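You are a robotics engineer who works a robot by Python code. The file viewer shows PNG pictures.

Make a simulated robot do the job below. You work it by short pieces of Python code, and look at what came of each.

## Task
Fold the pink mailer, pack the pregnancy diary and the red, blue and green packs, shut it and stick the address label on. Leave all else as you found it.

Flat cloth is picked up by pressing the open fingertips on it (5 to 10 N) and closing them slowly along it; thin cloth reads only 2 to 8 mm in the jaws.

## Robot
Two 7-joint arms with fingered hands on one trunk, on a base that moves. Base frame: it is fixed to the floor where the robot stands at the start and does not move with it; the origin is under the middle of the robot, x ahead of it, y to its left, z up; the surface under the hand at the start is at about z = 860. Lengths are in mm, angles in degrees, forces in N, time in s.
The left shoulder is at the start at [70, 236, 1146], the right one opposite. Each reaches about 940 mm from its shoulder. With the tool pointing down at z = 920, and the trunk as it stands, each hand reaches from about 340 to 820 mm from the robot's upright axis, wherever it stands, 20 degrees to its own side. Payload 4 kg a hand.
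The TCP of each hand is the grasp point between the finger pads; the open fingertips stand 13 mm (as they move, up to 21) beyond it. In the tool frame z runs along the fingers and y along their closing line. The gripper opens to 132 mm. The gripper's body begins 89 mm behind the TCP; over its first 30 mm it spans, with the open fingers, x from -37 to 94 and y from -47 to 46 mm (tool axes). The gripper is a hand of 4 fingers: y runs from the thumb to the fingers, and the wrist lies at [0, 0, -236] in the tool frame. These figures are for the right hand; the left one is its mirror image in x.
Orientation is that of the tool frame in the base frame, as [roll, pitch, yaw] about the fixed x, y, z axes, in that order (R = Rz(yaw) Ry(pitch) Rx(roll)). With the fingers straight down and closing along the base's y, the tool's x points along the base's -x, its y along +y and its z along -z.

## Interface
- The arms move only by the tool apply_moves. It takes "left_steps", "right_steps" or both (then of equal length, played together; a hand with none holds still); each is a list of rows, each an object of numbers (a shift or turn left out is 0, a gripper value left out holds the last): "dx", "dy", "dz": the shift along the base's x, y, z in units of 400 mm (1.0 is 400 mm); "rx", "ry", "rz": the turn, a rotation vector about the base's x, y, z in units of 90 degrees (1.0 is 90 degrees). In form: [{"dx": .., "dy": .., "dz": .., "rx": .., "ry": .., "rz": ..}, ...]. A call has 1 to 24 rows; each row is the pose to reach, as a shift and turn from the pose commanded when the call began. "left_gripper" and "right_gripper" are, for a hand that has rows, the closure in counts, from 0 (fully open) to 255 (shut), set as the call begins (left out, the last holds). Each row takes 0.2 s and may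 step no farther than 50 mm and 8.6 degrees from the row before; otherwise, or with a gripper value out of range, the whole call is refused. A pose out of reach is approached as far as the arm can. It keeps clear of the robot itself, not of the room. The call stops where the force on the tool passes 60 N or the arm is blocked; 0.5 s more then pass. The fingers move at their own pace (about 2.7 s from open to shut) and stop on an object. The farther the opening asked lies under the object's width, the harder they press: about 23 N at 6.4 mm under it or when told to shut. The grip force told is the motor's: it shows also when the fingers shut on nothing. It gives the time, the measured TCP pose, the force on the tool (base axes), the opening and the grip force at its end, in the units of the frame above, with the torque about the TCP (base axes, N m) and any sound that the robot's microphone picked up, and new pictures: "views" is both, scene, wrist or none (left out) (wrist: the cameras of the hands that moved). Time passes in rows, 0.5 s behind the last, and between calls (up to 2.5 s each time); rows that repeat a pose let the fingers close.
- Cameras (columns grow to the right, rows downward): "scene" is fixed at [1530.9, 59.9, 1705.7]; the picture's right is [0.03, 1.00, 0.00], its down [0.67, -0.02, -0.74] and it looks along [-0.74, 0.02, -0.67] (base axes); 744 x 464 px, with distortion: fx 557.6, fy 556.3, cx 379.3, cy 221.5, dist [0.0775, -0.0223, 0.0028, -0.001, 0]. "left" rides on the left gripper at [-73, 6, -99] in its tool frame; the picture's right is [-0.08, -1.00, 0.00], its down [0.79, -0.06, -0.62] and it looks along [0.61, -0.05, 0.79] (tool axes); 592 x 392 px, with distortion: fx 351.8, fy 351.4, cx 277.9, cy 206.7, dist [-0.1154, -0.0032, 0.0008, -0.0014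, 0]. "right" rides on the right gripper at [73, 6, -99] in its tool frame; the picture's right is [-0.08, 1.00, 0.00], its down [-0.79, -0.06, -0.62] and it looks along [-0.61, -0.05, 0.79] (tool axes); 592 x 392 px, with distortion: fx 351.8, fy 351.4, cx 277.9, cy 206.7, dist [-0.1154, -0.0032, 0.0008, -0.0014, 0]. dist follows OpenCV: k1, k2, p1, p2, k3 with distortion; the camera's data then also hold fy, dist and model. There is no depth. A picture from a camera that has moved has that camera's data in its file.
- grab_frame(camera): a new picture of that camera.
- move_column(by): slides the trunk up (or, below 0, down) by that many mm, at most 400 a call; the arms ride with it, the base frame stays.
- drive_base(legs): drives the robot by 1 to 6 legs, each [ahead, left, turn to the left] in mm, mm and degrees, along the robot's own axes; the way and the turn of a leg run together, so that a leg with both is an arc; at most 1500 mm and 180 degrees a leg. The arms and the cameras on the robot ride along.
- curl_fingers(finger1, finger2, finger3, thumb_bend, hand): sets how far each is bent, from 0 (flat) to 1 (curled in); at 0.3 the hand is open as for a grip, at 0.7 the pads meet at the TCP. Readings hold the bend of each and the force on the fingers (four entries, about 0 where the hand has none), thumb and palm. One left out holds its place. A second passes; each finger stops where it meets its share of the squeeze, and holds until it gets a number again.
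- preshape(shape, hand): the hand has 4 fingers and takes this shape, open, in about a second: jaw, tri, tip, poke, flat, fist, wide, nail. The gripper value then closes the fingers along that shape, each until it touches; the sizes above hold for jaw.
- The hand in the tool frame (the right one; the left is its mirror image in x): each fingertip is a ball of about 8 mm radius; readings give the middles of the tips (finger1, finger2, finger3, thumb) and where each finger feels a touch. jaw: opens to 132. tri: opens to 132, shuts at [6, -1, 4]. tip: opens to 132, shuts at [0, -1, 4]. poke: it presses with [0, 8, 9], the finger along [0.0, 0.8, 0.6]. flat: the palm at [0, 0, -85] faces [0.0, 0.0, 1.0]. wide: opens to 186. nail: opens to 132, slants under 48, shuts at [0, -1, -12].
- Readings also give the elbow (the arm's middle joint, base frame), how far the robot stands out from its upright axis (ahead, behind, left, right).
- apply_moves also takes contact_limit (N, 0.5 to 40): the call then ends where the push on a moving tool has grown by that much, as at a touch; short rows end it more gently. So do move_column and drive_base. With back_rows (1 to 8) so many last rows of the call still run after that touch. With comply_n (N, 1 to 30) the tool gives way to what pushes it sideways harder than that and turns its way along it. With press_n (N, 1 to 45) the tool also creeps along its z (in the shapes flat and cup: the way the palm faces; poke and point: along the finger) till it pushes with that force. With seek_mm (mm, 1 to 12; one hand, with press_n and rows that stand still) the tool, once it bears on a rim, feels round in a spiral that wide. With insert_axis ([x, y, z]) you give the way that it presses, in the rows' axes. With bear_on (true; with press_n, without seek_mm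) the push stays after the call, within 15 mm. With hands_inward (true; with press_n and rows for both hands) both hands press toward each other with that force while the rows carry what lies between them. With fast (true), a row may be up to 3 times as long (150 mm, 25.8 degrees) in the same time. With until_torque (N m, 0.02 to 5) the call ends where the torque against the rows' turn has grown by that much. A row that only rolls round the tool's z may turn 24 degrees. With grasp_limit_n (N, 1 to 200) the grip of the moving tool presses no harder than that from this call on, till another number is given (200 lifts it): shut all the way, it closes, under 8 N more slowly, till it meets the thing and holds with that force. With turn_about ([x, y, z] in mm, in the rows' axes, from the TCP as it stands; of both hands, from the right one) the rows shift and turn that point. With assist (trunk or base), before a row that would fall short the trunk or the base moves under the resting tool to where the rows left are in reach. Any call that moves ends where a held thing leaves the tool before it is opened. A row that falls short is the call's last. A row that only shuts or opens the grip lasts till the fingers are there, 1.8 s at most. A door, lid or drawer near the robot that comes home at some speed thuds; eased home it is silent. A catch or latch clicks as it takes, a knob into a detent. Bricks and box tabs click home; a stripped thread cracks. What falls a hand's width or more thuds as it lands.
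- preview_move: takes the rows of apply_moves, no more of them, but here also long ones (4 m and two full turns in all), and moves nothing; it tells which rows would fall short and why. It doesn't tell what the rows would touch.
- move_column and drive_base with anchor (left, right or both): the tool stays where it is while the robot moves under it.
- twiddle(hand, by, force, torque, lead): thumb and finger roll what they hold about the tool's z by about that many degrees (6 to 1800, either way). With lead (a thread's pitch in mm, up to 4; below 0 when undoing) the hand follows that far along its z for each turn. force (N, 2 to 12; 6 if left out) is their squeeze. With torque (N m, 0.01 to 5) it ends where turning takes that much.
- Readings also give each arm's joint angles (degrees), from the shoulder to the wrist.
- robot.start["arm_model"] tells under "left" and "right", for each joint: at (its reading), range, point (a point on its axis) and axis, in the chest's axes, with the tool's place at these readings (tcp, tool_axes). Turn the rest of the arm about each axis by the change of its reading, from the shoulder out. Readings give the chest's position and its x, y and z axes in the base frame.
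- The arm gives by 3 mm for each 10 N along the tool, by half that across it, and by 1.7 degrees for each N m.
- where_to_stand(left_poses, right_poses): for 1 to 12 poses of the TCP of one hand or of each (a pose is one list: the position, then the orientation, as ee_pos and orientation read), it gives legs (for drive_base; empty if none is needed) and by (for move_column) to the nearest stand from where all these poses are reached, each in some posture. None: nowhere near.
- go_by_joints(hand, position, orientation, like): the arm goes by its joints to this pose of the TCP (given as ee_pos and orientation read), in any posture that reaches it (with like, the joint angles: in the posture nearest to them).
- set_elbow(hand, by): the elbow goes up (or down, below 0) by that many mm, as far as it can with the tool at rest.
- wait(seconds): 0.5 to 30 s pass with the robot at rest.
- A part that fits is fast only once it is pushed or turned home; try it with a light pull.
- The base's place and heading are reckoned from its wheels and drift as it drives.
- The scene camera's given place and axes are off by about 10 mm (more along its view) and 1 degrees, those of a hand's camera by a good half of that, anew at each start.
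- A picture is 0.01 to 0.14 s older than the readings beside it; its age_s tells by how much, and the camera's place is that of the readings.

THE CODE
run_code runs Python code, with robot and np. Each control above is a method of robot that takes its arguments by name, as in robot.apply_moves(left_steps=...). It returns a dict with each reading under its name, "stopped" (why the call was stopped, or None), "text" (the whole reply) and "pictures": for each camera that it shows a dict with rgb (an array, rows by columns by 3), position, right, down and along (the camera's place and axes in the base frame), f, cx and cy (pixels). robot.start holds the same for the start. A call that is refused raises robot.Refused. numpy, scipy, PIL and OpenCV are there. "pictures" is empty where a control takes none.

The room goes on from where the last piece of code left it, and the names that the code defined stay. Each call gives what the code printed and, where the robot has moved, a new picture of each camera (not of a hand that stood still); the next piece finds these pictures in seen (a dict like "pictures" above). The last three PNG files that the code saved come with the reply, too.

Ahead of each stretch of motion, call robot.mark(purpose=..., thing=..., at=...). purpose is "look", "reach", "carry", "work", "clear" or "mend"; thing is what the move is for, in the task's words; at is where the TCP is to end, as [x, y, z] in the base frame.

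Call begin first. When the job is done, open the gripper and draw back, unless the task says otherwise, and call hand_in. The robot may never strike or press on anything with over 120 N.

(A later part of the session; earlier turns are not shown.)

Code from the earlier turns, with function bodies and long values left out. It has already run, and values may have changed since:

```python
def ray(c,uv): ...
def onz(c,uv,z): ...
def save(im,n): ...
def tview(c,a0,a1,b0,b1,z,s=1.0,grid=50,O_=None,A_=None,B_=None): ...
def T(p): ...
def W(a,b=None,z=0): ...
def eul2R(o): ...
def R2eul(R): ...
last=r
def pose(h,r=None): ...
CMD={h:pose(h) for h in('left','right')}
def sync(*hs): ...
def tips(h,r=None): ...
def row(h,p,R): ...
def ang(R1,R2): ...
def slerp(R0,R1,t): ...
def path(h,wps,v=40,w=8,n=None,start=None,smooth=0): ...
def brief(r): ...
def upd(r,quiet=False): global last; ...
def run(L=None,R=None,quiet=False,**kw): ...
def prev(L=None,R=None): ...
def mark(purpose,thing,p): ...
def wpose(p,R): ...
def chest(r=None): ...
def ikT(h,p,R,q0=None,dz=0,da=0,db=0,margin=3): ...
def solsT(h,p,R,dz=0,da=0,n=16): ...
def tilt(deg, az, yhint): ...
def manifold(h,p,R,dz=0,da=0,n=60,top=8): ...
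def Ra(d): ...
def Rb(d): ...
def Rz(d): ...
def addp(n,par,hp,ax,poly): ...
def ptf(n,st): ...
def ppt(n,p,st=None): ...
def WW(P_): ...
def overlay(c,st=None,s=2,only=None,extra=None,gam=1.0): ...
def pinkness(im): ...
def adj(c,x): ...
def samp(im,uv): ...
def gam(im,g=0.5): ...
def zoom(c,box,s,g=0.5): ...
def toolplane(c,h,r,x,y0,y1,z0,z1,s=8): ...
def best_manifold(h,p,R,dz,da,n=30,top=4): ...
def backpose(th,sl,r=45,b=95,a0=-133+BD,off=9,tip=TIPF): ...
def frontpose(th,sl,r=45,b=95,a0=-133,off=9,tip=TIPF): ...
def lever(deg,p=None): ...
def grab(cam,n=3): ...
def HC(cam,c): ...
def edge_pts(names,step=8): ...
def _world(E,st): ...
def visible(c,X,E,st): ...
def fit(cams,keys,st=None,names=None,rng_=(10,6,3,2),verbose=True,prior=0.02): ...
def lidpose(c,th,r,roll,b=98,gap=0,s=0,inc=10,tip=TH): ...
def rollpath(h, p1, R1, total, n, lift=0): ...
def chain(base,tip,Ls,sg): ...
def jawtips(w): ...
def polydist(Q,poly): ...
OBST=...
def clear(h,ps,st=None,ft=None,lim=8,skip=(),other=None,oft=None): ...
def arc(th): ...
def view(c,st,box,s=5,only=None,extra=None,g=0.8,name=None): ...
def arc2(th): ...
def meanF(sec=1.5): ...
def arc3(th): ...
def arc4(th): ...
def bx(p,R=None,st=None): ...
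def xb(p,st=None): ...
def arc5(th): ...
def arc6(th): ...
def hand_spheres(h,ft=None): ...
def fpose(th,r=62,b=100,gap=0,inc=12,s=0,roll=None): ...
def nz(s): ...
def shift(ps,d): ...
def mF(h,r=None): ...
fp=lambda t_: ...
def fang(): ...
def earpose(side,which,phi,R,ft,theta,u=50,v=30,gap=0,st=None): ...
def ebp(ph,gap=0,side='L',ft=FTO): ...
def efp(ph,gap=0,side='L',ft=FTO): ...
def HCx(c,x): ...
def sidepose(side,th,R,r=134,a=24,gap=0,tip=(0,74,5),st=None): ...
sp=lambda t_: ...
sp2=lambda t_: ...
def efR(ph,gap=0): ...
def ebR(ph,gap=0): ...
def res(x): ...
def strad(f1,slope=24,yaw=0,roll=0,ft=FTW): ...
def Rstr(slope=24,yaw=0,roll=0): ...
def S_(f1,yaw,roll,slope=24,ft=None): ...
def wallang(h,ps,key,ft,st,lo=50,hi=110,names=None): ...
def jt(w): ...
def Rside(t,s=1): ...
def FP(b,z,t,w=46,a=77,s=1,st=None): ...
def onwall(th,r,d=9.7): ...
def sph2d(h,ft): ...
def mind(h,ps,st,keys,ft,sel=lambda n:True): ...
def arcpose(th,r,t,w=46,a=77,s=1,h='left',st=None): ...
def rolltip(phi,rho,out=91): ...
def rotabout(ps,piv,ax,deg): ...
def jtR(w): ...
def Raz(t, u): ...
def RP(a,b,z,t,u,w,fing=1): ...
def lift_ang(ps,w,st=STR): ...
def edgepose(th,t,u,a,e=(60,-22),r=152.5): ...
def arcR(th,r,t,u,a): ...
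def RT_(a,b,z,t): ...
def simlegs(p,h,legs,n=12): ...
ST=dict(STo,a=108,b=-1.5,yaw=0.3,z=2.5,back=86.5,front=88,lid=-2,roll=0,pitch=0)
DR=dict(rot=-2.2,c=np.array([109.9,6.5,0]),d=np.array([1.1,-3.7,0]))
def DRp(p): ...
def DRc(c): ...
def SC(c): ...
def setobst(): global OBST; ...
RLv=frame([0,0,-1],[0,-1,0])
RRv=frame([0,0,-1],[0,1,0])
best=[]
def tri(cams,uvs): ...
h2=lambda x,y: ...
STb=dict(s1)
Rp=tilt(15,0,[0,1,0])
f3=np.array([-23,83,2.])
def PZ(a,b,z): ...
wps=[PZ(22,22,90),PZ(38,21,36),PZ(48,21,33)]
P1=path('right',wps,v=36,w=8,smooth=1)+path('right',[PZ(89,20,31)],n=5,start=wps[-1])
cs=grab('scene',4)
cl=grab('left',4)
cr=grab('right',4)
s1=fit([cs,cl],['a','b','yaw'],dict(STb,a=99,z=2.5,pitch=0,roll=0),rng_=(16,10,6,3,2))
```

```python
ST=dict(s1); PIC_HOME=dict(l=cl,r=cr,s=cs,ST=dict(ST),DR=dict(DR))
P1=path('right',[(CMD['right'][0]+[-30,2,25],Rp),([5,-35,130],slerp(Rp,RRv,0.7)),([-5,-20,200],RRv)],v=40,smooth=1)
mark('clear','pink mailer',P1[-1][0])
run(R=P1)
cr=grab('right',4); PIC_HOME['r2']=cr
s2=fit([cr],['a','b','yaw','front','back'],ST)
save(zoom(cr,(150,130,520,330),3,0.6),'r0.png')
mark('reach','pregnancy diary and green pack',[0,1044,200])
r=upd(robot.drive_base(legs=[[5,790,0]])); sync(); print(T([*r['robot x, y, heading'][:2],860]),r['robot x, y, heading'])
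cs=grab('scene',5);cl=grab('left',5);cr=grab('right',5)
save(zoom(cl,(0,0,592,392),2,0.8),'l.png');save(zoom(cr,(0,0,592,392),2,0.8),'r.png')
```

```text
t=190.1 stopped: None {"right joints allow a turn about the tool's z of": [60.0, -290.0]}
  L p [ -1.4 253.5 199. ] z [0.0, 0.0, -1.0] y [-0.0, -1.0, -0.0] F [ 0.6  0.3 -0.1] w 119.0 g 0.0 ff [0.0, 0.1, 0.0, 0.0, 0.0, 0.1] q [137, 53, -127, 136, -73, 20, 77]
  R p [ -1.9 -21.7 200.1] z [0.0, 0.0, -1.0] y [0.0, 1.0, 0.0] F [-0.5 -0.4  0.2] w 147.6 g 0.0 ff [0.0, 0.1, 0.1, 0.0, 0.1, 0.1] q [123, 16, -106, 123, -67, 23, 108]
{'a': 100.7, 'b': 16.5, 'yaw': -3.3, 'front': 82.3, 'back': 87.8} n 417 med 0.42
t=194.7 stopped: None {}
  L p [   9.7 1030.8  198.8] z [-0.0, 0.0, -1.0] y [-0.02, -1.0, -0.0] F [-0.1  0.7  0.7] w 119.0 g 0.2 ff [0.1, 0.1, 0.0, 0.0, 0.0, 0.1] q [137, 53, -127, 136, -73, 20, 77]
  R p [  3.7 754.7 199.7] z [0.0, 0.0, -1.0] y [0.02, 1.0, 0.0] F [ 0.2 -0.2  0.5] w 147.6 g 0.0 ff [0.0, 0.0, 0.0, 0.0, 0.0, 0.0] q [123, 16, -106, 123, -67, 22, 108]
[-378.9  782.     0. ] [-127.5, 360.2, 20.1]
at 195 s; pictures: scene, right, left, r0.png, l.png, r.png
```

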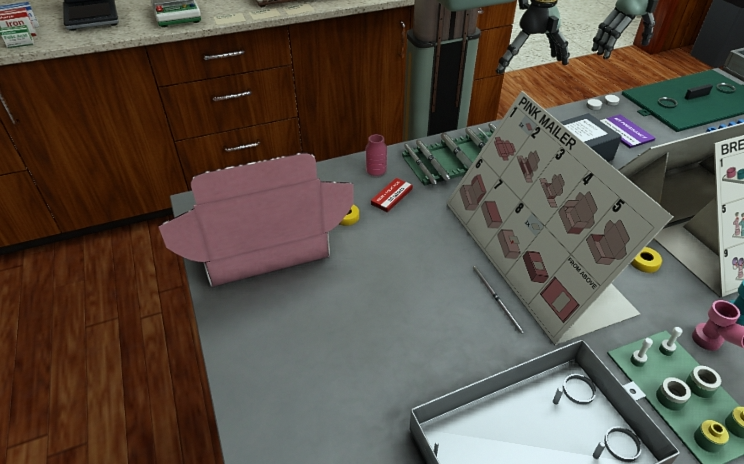

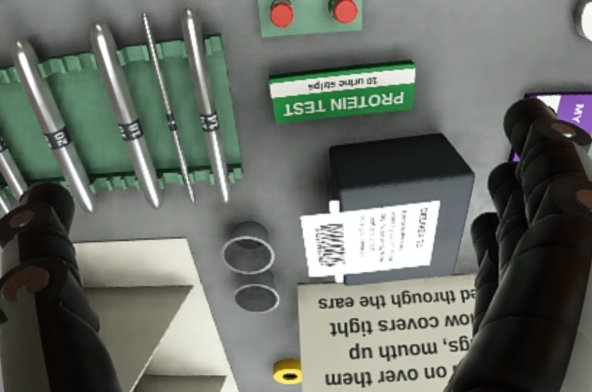

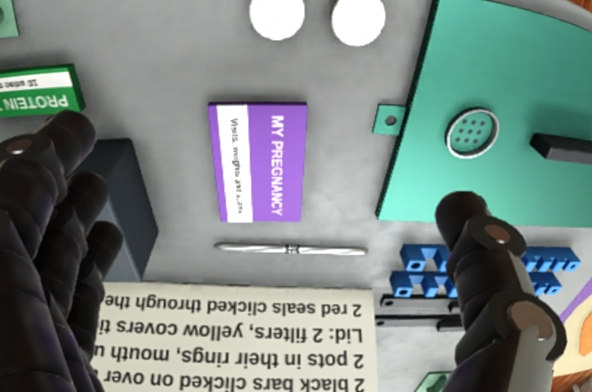

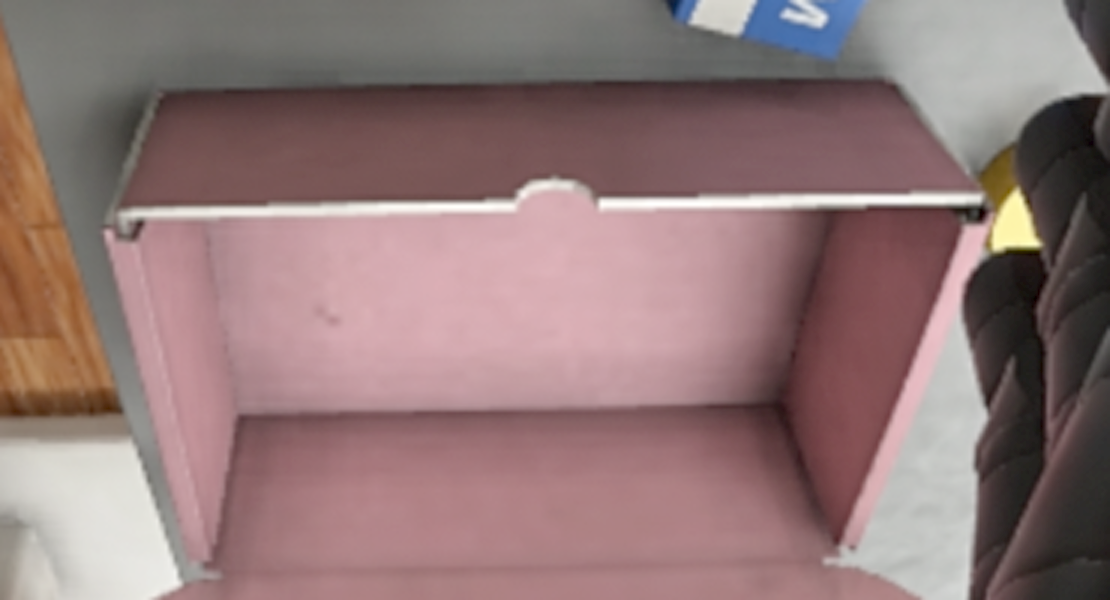

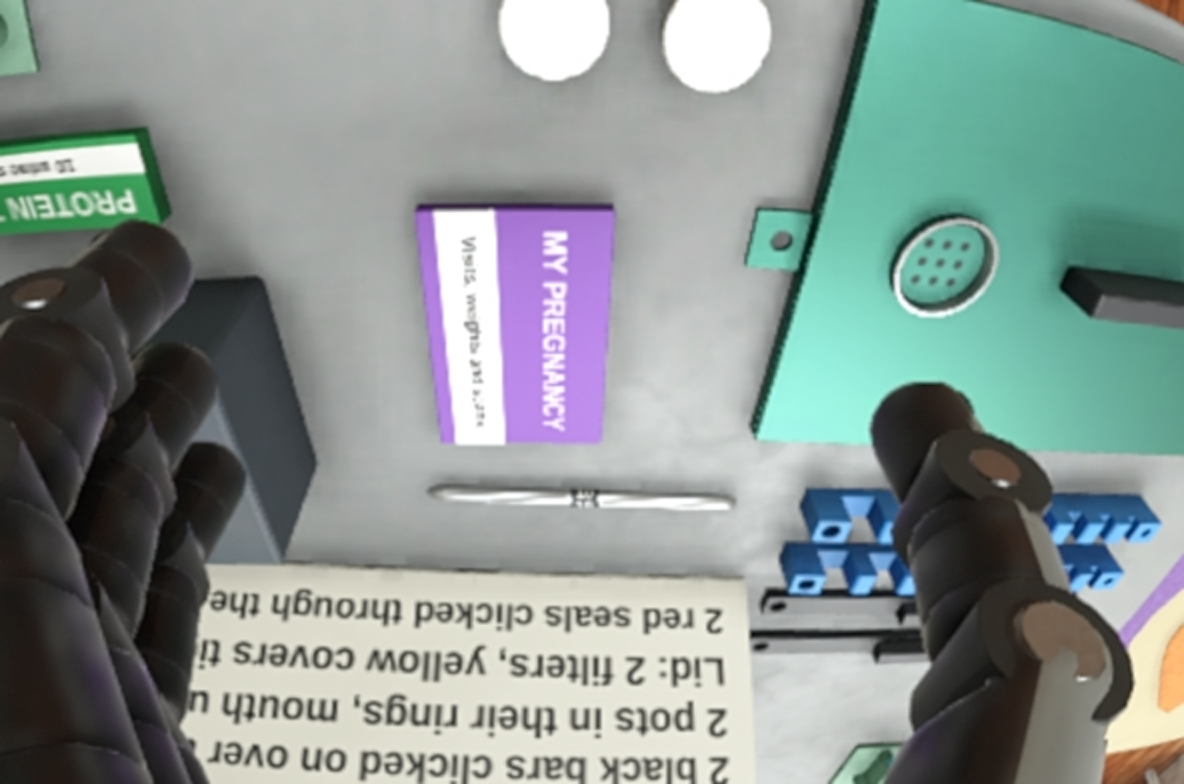

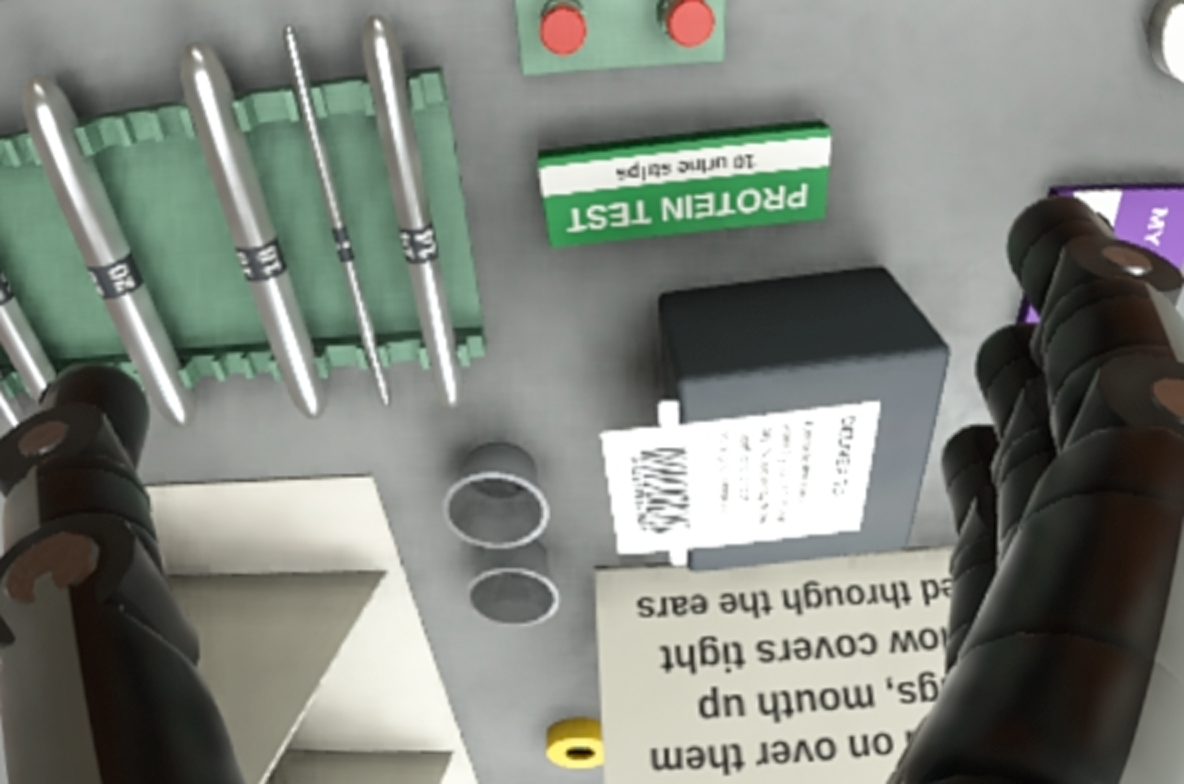

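```python
PIC_FAR=dict(l=cl,r=cr,s=cs)
def oz(c,u,z): return T(onz(c,h2(*u),860+z)[0]).round(1)
print('green tri',tri([cr,cl],[h2(830,127),h2(138,129)]).round(1),tri([cr,cl],[h2(825,220),h2(160,222)]).round(1))
print('diary tri',tri([cr,cl],[h2(1052,192),h2(417,209)]).round(1))
print('disp tri',tri([cr,cl],[h2(884,268),h2(261,278)]).round(1),tri([cr,cl],[h2(908,546),h2(282,560)]).round(1))
for z in (6,9): print('diary',z,[oz(cl,u,z).tolist() for u in[(417,209),(614,209),(601,442),(441,442)]])
for z in (15,20): print('green',z,[oz(cr,u,z).tolist() for u in[(539,156),(830,127),(825,220),(551,246)]])
print('disp base',[oz(cr,u,1.5).tolist() for u in[(659,296),(884,268)]],oz(cl,(316,462),1.5))
for z in (70,80,90): print('disp top',z,[oz(cr,u,z).tolist() for u in[(680,376),(947,346),(908,546),(692,566)]],'label',[oz(cr,u,z).tolist() for u in[(601,433),(880,401),(860,530),(619,554)]])
save(np.vstack([tview(cr,-20,330,640,1160,878,s=2.2),tview(cl,-20,330,640,1160,866,s=2.2)]),'t.png')
save(zoom(cr,(260,50,480,300),5,1.2),'r.png'); save(zoom(cl,(190,90,330,240),7,0.8),'l.png')
```

```text
green tri [ 15.6 864.1  11.9] [ 54.7 864.7  15.4]
diary tri [ 52.  975.3   4.4]
disp tri [ 86.4 899.7   4.3] [201.  907.3  74.5]
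diary 6 [[49.0, 975.7, 6.0], [46.3, 1059.4, 6.0], [176.0, 1063.4, 6.0], [179.0, 978.0, 6.0]]
diary 9 [[47.8, 976.3, 9.0], [45.1, 1059.1, 9.0], [173.5, 1063.1, 9.0], [176.5, 978.5, 9.0]]
green 15 [[20.5, 746.3, 15.0], [18.0, 863.2, 15.0], [58.0, 865.2, 15.0], [60.1, 746.9, 15.0]]
green 20 [[18.9, 746.7, 20.0], [16.5, 861.5, 20.0], [55.8, 863.4, 20.0], [57.8, 747.2, 20.0]]
disp base [[96.4, 794.4, 1.5], [90.2, 901.5, 1.5]] [200.4 905.4   1.5]
disp top 70 [[95.1, 795.3, 70.0], [90.1, 902.0, 70.0], [209.3, 911.1, 70.0], [211.6, 802.2, 70.0]] label [[121.3, 762.3, 70.0], [115.4, 878.8, 70.0], [194.2, 883.8, 70.0], [198.8, 766.3, 70.0]]
disp top 80 [[88.0, 793.9, 80.0], [83.2, 895.9, 80.0], [197.2, 904.7, 80.0], [199.4, 800.6, 80.0]] label [[113.0, 762.4, 80.0], [107.3, 873.8, 80.0], [182.8, 878.5, 80.0], [187.1, 766.2, 80.0]]
disp top 90 [[80.9, 792.6, 90.0], [76.3, 889.9, 90.0], [185.1, 898.3, 90.0], [187.2, 799.0, 90.0]] label [[104.8, 762.5, 90.0], [99.3, 868.8, 90.0], [171.3, 873.3, 90.0], [175.5, 766.2, 90.0]]
at 195 s; pictures: t.png, r.png, l.png
```

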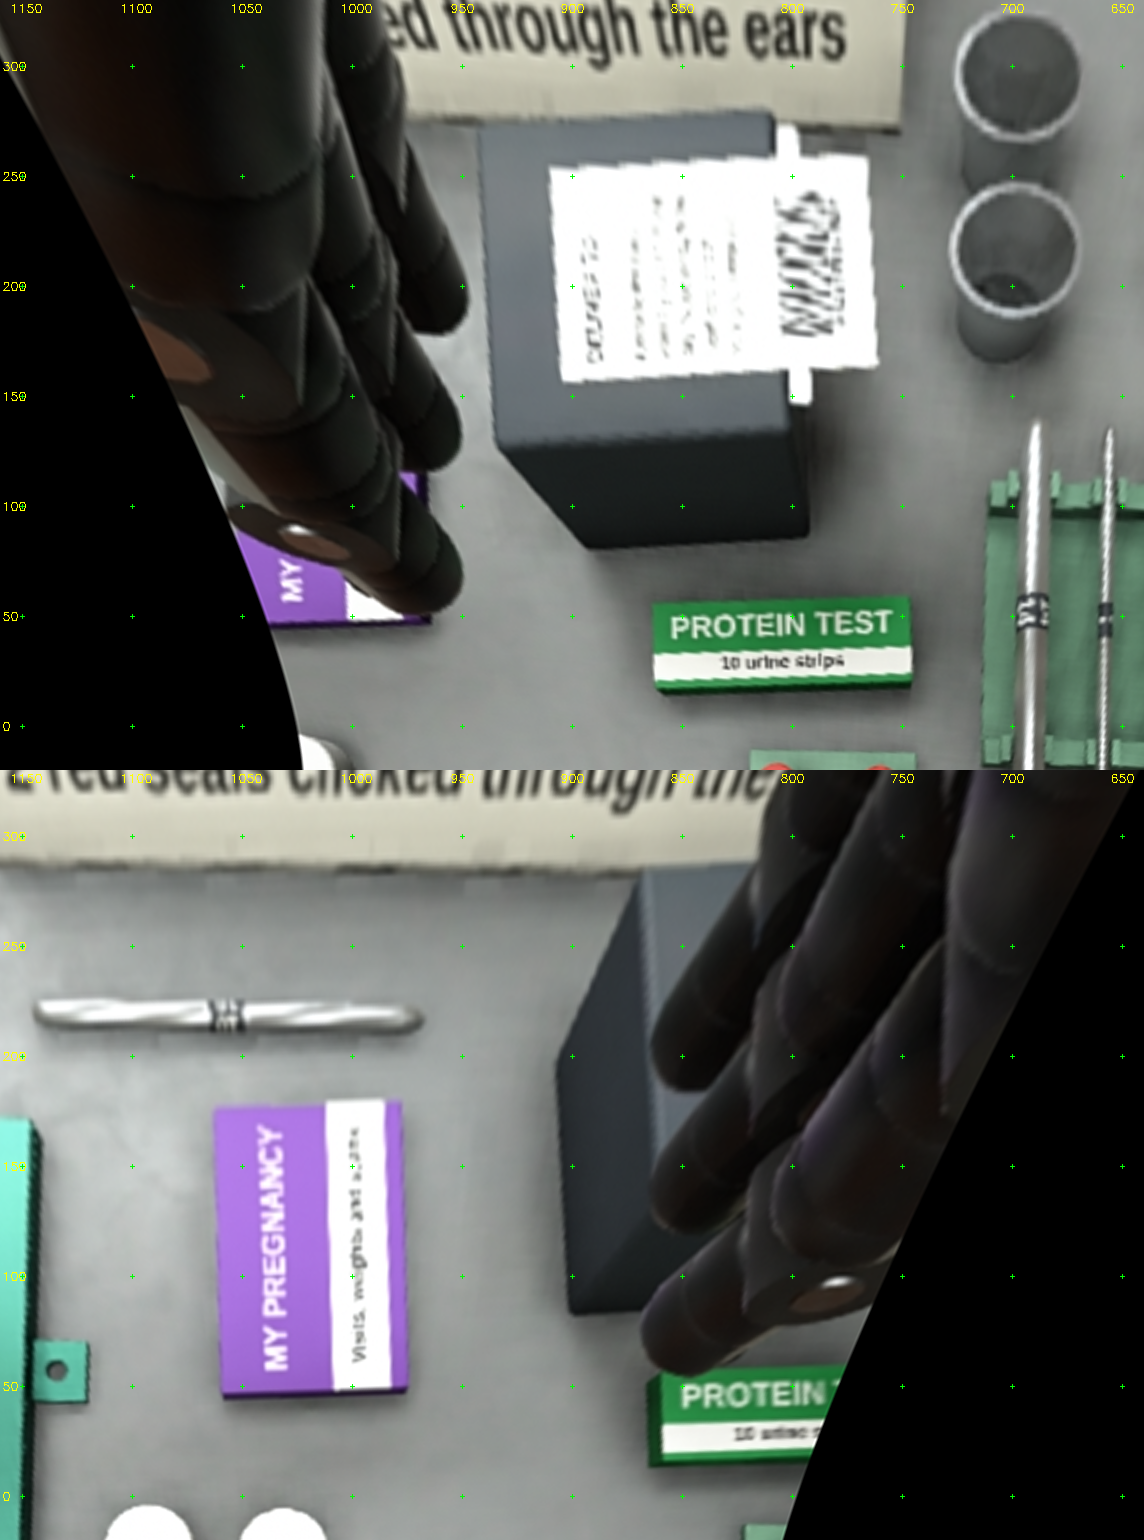

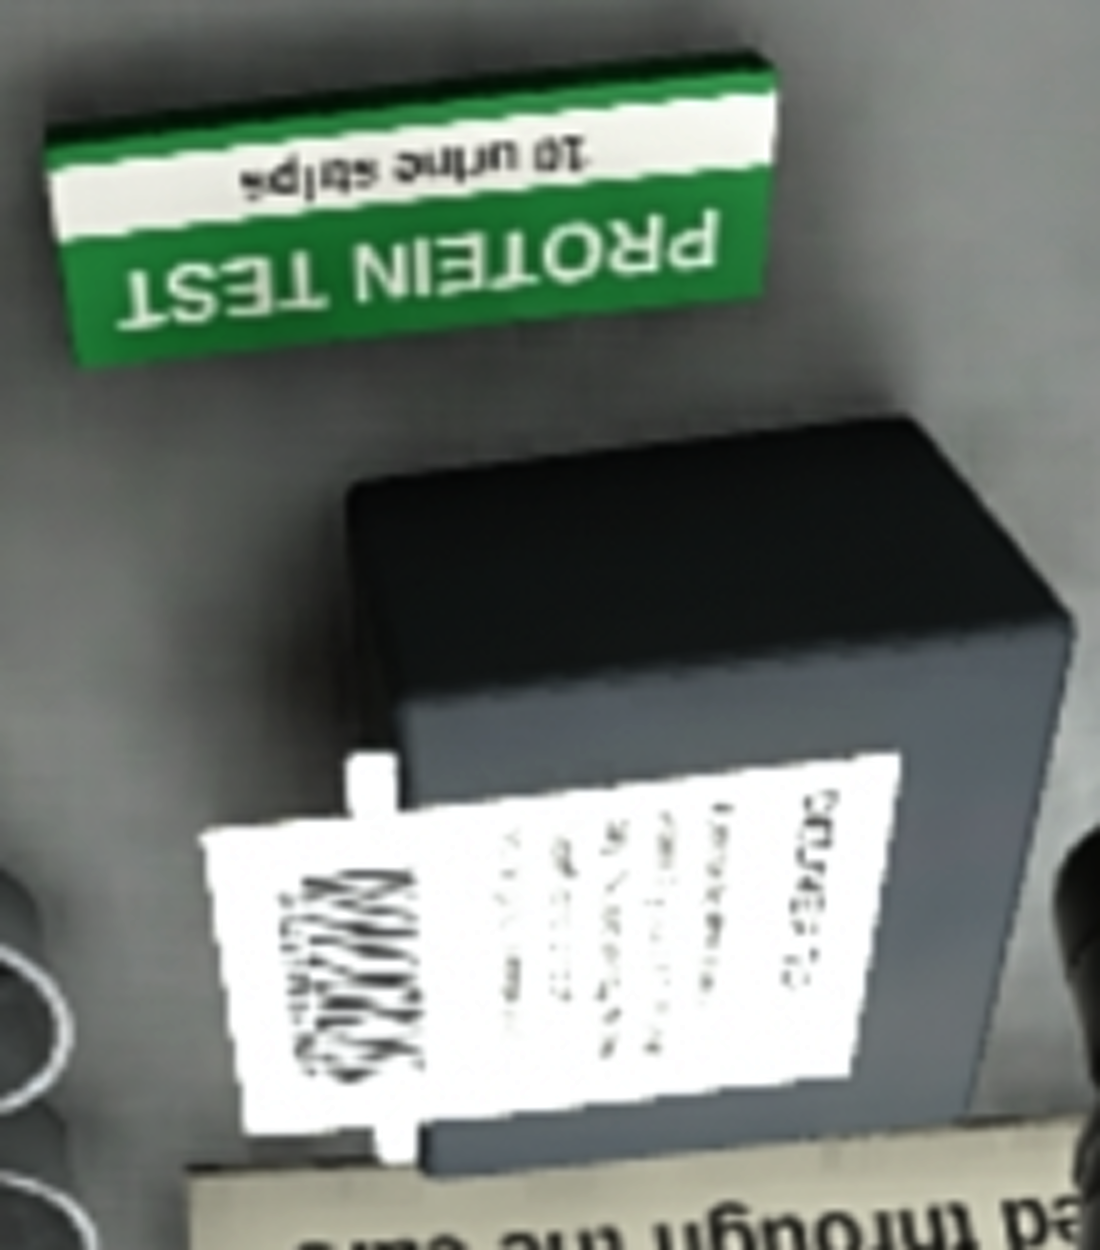

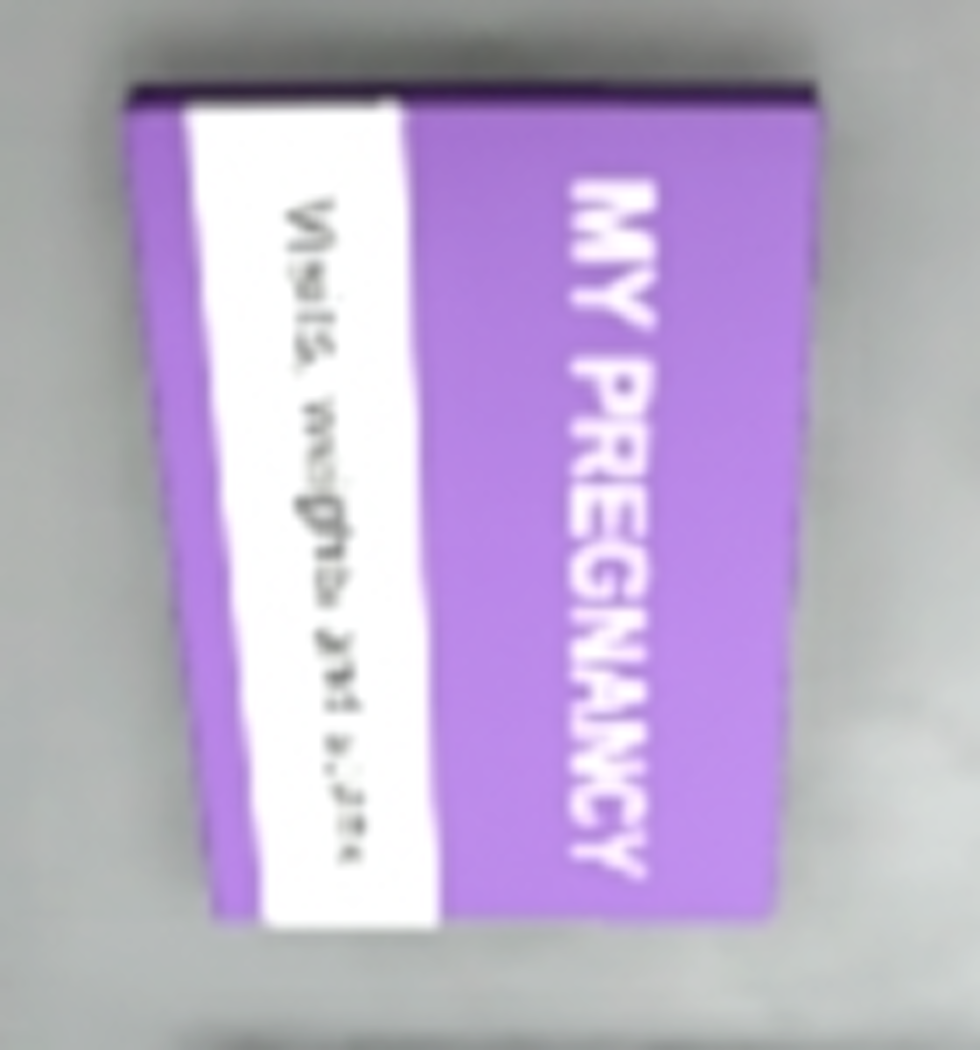

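```python
OBST.update(disp=([88,790,0],[212,910,73]),label=([112,758,68],[200,884,74]),rack=([-60,430,0],[145,713,26]),pegs=([-62,740,0],[-10,822,38]),cup=([140,668,0],[270,730,55]),board2=([280,745,0],[480,1200,270]),discs=([-50,1008,0],[-3,1115,20]),gboard=([-60,1118,0],[180,1500,20]))
DIA=np.array([111.5,1019.2]); GRE=np.array([39,805.2])
RL1=Rz(1.5)@RLv; RR1=Rz(1.3)@RRv
PL=path('left',[([85,1021,120],RL1),([*DIA,70],RL1),([*DIA,40],RL1)],n=6,smooth=1)
PR=path('right',[([28,795,125],RR1),([*GRE,75],RR1),([*GRE,45],RR1)],n=6,smooth=1)
for a_,b_ in zip(PL+[([*DIA,15],RL1)],PR+[([*GRE,17],RR1)]):
    print(np.round(a_[0]),np.round(b_[0]),clear('left',a_,ST,jt(104),lim=12,other=b_,oft=jtR(134)),'|',clear('right',b_,ST,jtR(134),lim=12))
mark('reach','pregnancy diary and green pack',PL[-1][0])
run(L=PL,R=PR,left_gripper=int(255*(1-104/132)),right_gripper=int(255*(1-134/186)))
cl=grab('left',4);cr=grab('right',4)
print(last['left_fingertips'],last['right_fingertips'])
def boxpts(c,L_,W_,yaw,z): 
    return np.array([[c[0],c[1],z]])+np.array([[L_/2,W_/2,0],[L_/2,-W_/2,0],[-L_/2,-W_/2,0],[-L_/2,W_/2,0]])@Rz(yaw).T
save(overlay(cl,ST,only=[],extra=np.vstack([boxpts(DIA,129,84,1.5,8.5),boxpts(DIA,129,84,1.5,1.5)]),gam=0.8),'l.png')
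save(overlay(cr,ST,only=[],extra=np.vstack([boxpts(GRE,40,117,1.3,16.5),boxpts(GRE,40,117,1.3,1.5)]),gam=0.8),'r.png')
```

```text
[  32. 1028.  175.] [ 12. 768. 176.]  | 
[  55. 1025.  152.] [ 19. 781. 152.]  | 
[  76. 1022.  127.] [ 27. 792. 127.]  | 
[  94. 1020.  101.] [ 33. 800. 101.]  | 
[ 107. 1020.   71.] [ 38. 804.  73.]  | 
[ 112. 1019.   40.] [ 39. 805.  45.]  | 
[ 112. 1019.   15.] [ 39. 805.  17.] table/f1.tip:-0.1 table/f2.tip:-0.1 table/f3.tip:-0.1 table/thumb.tip:0.0 table/thumb:7.9 table/f1:8.5 table/f2:8.5 table/f3:8.5 | table/f1.tip:1.9 table/f2.tip:1.9 table/f3.tip:1.9 table/thumb.tip:2.0 rack/thumb.tip:6.7 rack/thumb:7.0 table/thumb:10.5 table/f1:10.8 table/f2:10.8 table/f3:10.8
t=197.0 stopped: None {"left joints allow a turn about the tool's z of": [240.0, -110.0], "right joints allow a turn about the tool's z of": [80.0, -220.0]}
  L p [ 111.7 1022.    39.7] z [0.0, -0.0, -1.0] y [0.02, -1.0, 0.0] F [-0.7  0.3  0.1] w 103.7 g 0.1 ff [0.0, 0.0, 0.1, 0.0, 0.0, 0.1] q [107, 43, -126, 110, -63, 4, 67]
  R p [ 39.6 804.5  45.3] z [-0.0, -0.0, -1.0] y [-0.02, 1.0, 0.0] F [-0.4 -0.3 -0.7] w 132.9 g 0.0 ff [0.0, 0.0, 0.0, 0.0, 0.0, 0.0] q [106, 2, -118, 106, -59, 8, 101]
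[[-23.1, 60.2, 5.7], [-0.4, 59.7, 5.8], [22.8, 59.6, 6.1], [-0.3, -62.5, 4.1]] [[23.2, 74.5, 4.0], [0.2, 75.2, 5.3], [-23.8, 75.6, 4.9], [0.3, -76.7, 3.7]]
at 197 s; pictures: scene, right, left, l.png, r.png
```

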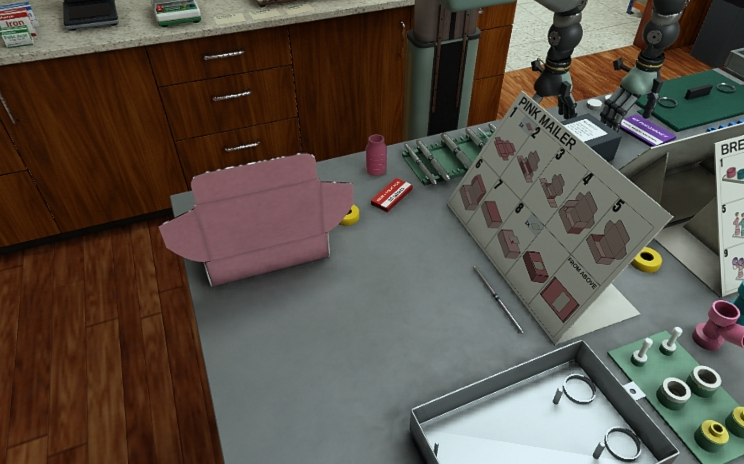

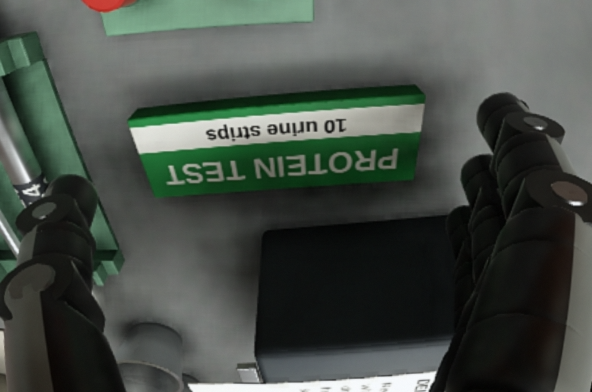

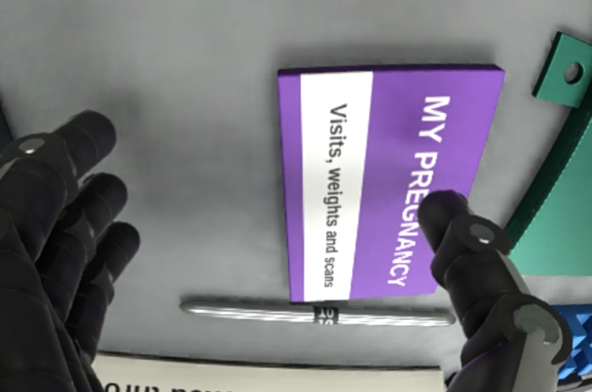

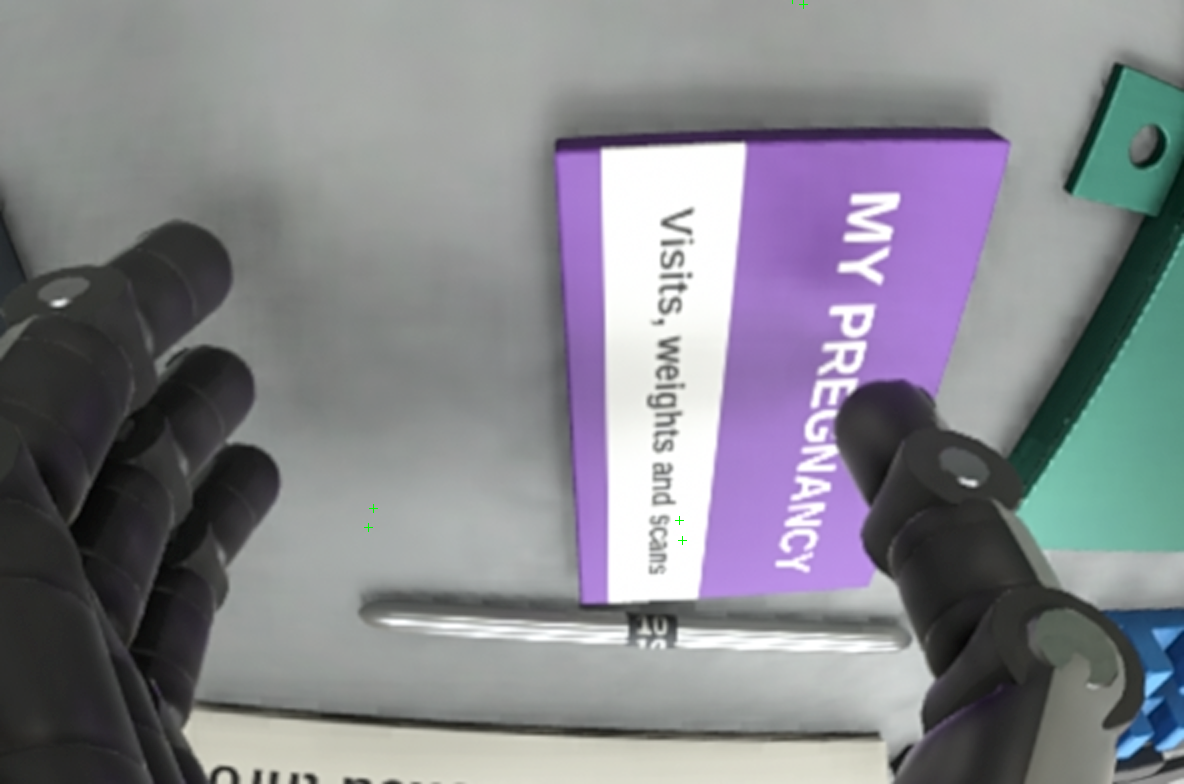

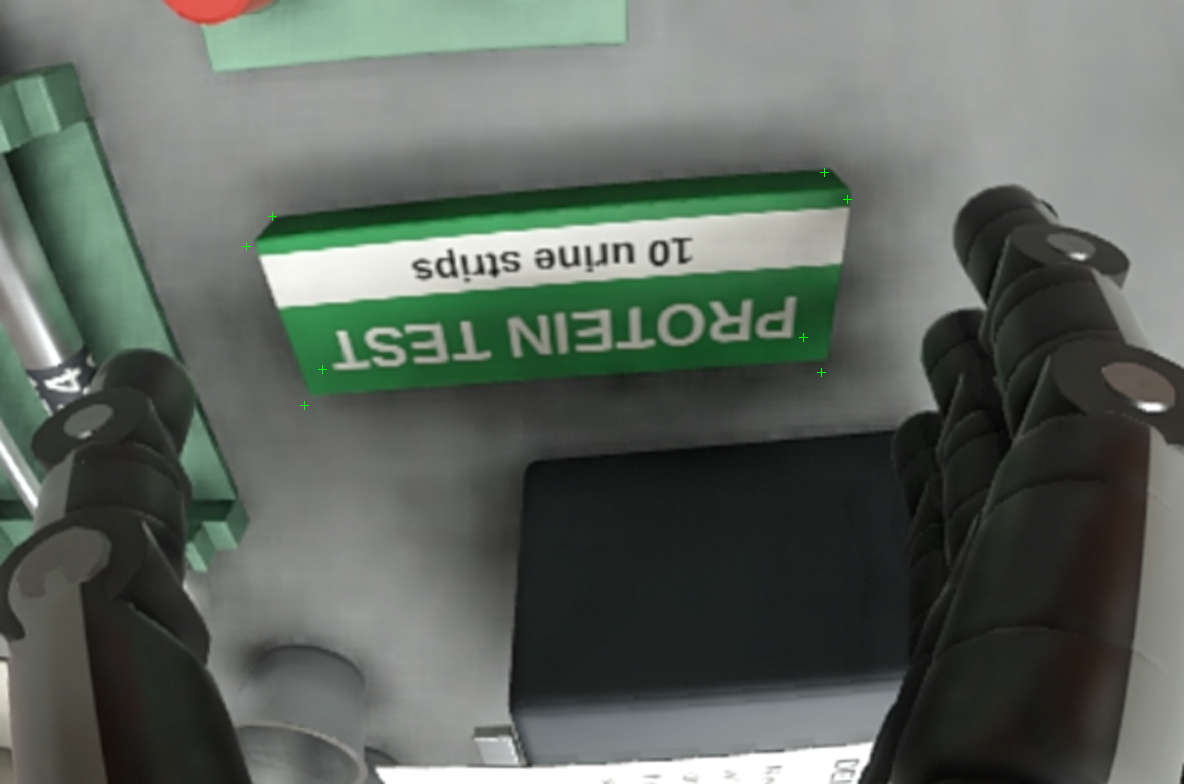

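```python
cs=grab('scene',6)
save(np.vstack([zoom(PIC_FAR['s'],(540,60,720,170),6,0.8),zoom(cs,(540,60,720,170),6,0.8)]),'s.png')
save(np.hstack([tview(PIC_FAR['l'],-20,330,900,1200,866,s=2.4),tview(cl,-20,330,900,1200,866,s=2.4)]),'t.png')
for z in (6,9,12): print('diary',z,[oz(cl,u,z).tolist() for u in[(557,151),(1009,141),(868,586),(583,604)]])
print('rod',tri([cl,PIC_FAR['l']],[h2(652,632),h2(585,498)]).round(1),'tab',tri([cl,PIC_FAR['l']],[h2(1148,146),h2(781,240)]).round(1))
print('green',[tri([cr,PIC_FAR['r']],[h2(*u),h2(*v)]).round(1).tolist() for u,v in[((257,238),(539,156)),((851,190),(830,127)),((827,360),(825,220)),((311,395),(551,246))]])
print(last['text'])
```

```text
diary 6 [[75.4, 1021.3, 6.0], [63.5, 1106.4, 6.0], [194.7, 1124.4, 6.0], [208.4, 1039.5, 6.0]]
diary 9 [[74.4, 1021.2, 9.0], [62.8, 1104.4, 9.0], [190.9, 1122.0, 9.0], [204.4, 1039.0, 9.0]]
diary 12 [[73.5, 1021.1, 12.0], [62.2, 1102.3, 12.0], [187.2, 1119.5, 12.0], [200.3, 1038.5, 12.0]]
rod [ 204.7 1057.4   18.4] tab [  56.3 1133.4   10.6]
green [[21.5, 746.0, 10.6], [20.5, 867.3, 5.5], [63.0, 869.6, 3.7], [62.0, 746.5, 10.3]]
t: 197.0
left_ee_pos: [244.0, 760.6, 899.7]
left_orientation: [179.8, 0.0, 22.3]
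left_ft_force: [-0.7, 0.0, 0.1]
left_moment: [0.01, -0.01, 0.0]
left_grip_width: 103.7
left_grip_force: 0.1
left_shape: jaw
left_bend: [0.38, 0.38, 0.39, 0.39]
left_finger forces: [0.0, 0.0, 0.1, 0.0, 0.0, 0.1]
left_fingertips: [[-23.1, 60.2, 5.7], [-0.4, 59.7, 5.8], [22.8, 59.6, 6.1], [-0.3, -62.5, 4.1]]
left_joint angles: [107.3, 42.8, -126.2, 110.5, -62.8, 3.5, 66.8]
left_elbow: [32.6, 900.9, 1343.9]
right_ee_pos: [254.9, 531.7, 905.3]
right_orientation: [180.0, -0.2, -157.9]
right_ft_force: [-0.3, -0.4, -0.7]
right_moment: [-0.01, 0.0, -0.01]
right_grip_width: 132.9
right_grip_force: 0.0
right_shape: wide
right_bend: [0.29, 0.29, 0.29, 0.3]
right_finger forces: [0.0, 0.0, 0.0, 0.0, 0.0, 0.0]
right_fingertips: [[23.2, 74.5, 4.0], [0.2, 75.2, 5.3], [-23.8, 75.6, 4.9], [0.3, -76.7, 3.7]]
right_joint angles: [105.6, 2.0, -118.3, 106.4, -59.3, 7.6, 100.7]
right_elbow: [332.2, 295.5, 1361.6]
left joints allow a turn about the tool's z of: [240.0, -110.0]
right joints allow a turn about the tool's z of: [80.0, -220.0]
trunk travel left (down, up): [-760.0, 180.0]
robot x, y, heading: [-127.6, 360.2, 20.1]
stands out: [539.0, 288.0, 536.0, 305.0]
chest position: [-123.8, 362.4, 1279.1]
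chest axes: [[0.9386, 0.3451, -0.0037], [-0.3451, 0.9386, -0.0011], [0.0031, 0.0023, 1.0]]
at 197 s; pictures: s.png, t.png
```

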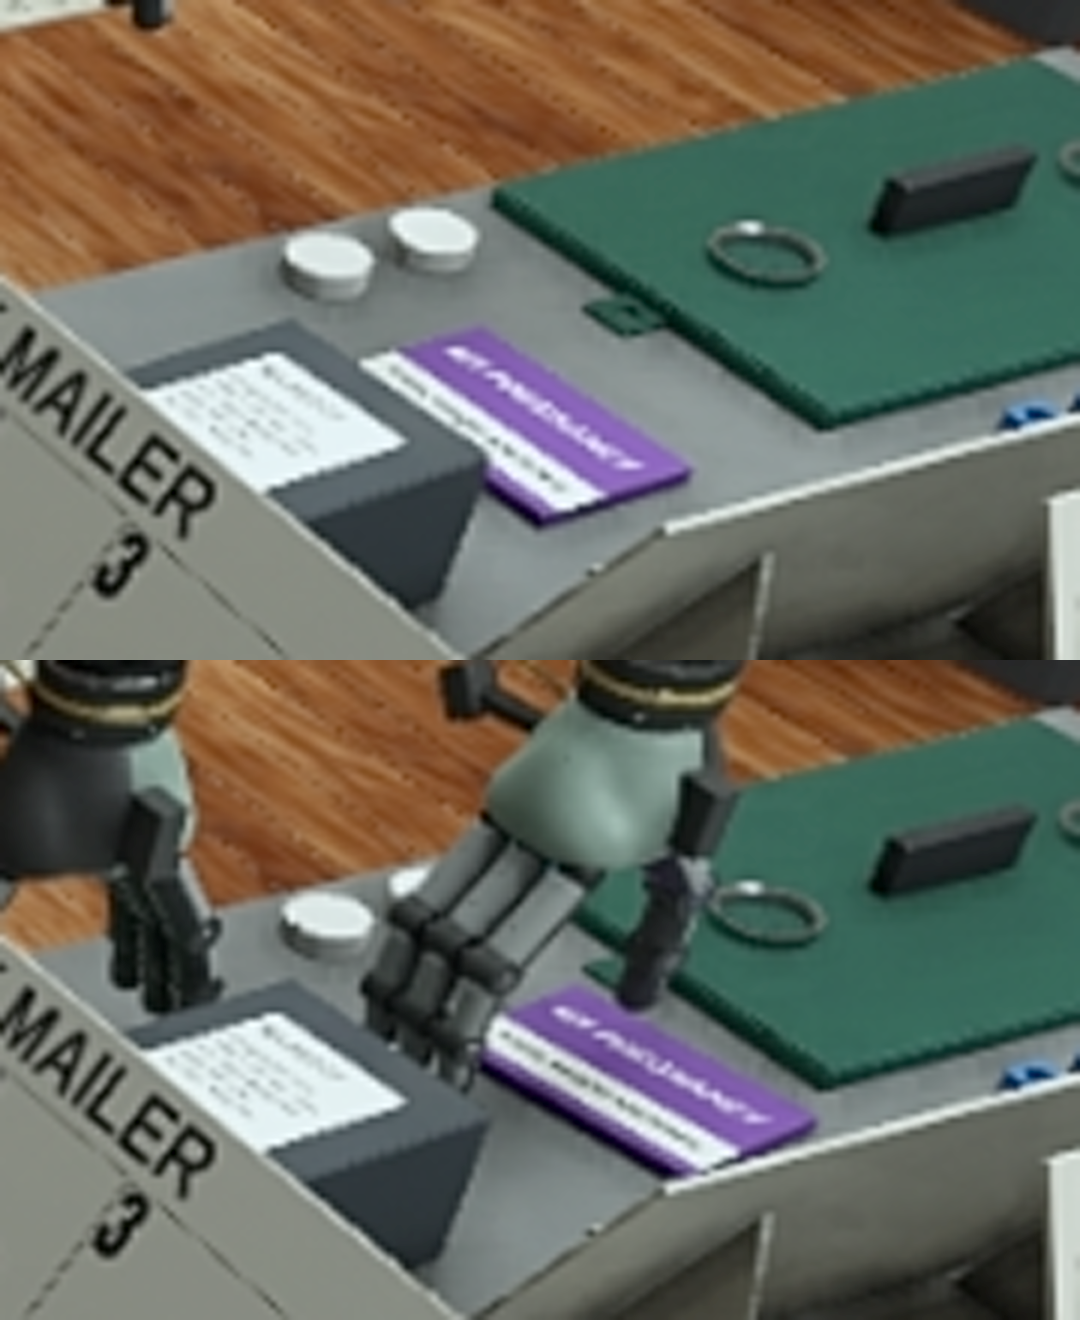

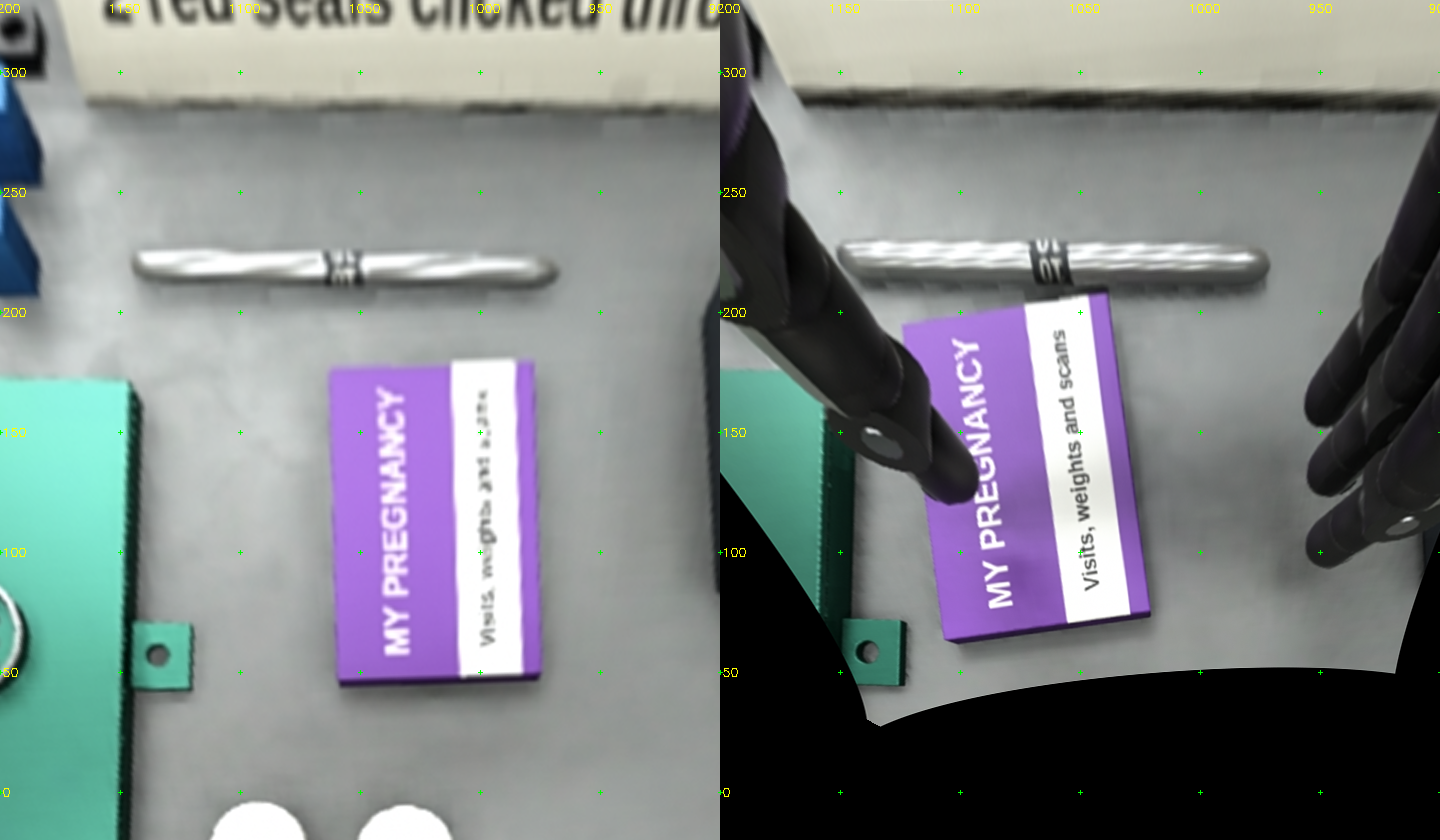

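```python
for z in (11,13): print('green',z,[oz(cr,u,z).tolist() for u in[(257,238),(851,190),(827,360),(311,395)]])
OBST['gboard']=([-60,1146,0],[180,1500,18]); OBST['rod']=([208,968,0],[228,1150,14])
sync()
DIA=np.array([133.1,1071.6]); RL1=Rz(7.8)@RLv; dL=DIA+[0.3,-2]
GRE=np.array([39.8,806.2])
PL=path('left',[([*dL,36],RL1),([*dL,22],RL1)],n=5,smooth=1)
PR=path('right',[([*GRE,30],RR1),([*GRE,16.5],RR1)],n=5,smooth=1)
for a_,b_ in zip(PL+[([*dL,15],RL1)],PR+[PR[-1]]): print(np.round(a_[0]),np.round(b_[0]),clear('left',a_,ST,jt(97),lim=9),'|',clear('right',b_,ST,jtR(134),lim=9))
mark('reach','pregnancy diary and green pack',PL[-1][0])
run(L=PL,R=PR,left_gripper=int(255*(1-97/132)))
cl=grab('left',3);cr=grab('right',3)
save(overlay(cl,ST,only=[],extra=np.vstack([boxpts(DIA,130,84,7.8,9)]),gam=0.8),'l.png')
save(overlay(cr,ST,only=[],extra=np.vstack([boxpts(GRE,40,118,1.3,12.5)]),gam=0.8),'r.png')
```

```text
green 11 [[21.0, 746.2, 11.0], [18.0, 865.8, 11.0], [58.0, 867.1, 11.0], [61.2, 746.8, 11.0]]
green 13 [[20.2, 747.2, 13.0], [17.2, 865.0, 13.0], [56.6, 866.3, 13.0], [59.8, 747.8, 13.0]]
[ 117. 1034.   39.] [ 40. 805.  40.]  | 
[ 123. 1046.   38.] [ 40. 806.  34.]  | rack/thumb.tip:7.7
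[ 128. 1058.   37.] [ 40. 806.  28.]  | rack/thumb.tip:7.6
[ 132. 1067.   32.] [ 40. 806.  22.]  | table/f1.tip:7.2 table/f2.tip:7.2 table/f3.tip:7.2 table/thumb.tip:7.3 rack/thumb.tip:7.7 rack/thumb:8.0
[ 133. 1070.   22.] [ 40. 806.  16.] table/f1.tip:6.9 table/f2.tip:6.9 table/f3.tip:6.9 table/thumb.tip:7.0 gboard/thumb:7.5 | table/f1.tip:1.4 table/f2.tip:1.4 table/f3.tip:1.4 table/thumb.tip:1.5 rack/thumb.tip:7.7 rack/thumb:8.0
[ 133. 1070.   15.] [ 40. 806.  16.] table/f1.tip:-0.1 table/f2.tip:-0.1 table/f3.tip:-0.1 table/thumb.tip:0.0 gboard/thumb:4.4 table/thumb:7.6 table/f1:8.2 table/f2:8.2 table/f3:8.2 | table/f1.tip:1.4 table/f2.tip:1.4 table/f3.tip:1.4 table/thumb.tip:1.5 rack/thumb.tip:7.7 rack/thumb:8.0
t=198.6 stopped: None {"left joints allow a turn about the tool's z of": [240.0, -110.0], "right joints allow a turn about the tool's z of": [80.0, -280.0]}
  L p [ 133.8 1066.3   20.7] z [-0.0, 0.01, -1.0] y [0.14, -0.99, -0.01] F [-0.2 -0.   0.1] w 97.5 g 0.1 ff [0.0, 0.0, 0.1, 0.0, 0.0, 0.0] q [103, 47, -124, 103, -64, 3, 63]
  R p [ 39.8 806.5  17.8] z [0.0, -0.01, -1.0] y [-0.03, 1.0, -0.01] F [-0.3  0.4 -0.9] w 132.9 g 0.0 ff [0.0, 0.0, 0.0, 0.0, 0.1, 0.0] q [102, 0, -120, 104, -58, 5, 100]
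at 199 s; pictures: scene, right, left, l.png, r.png
```

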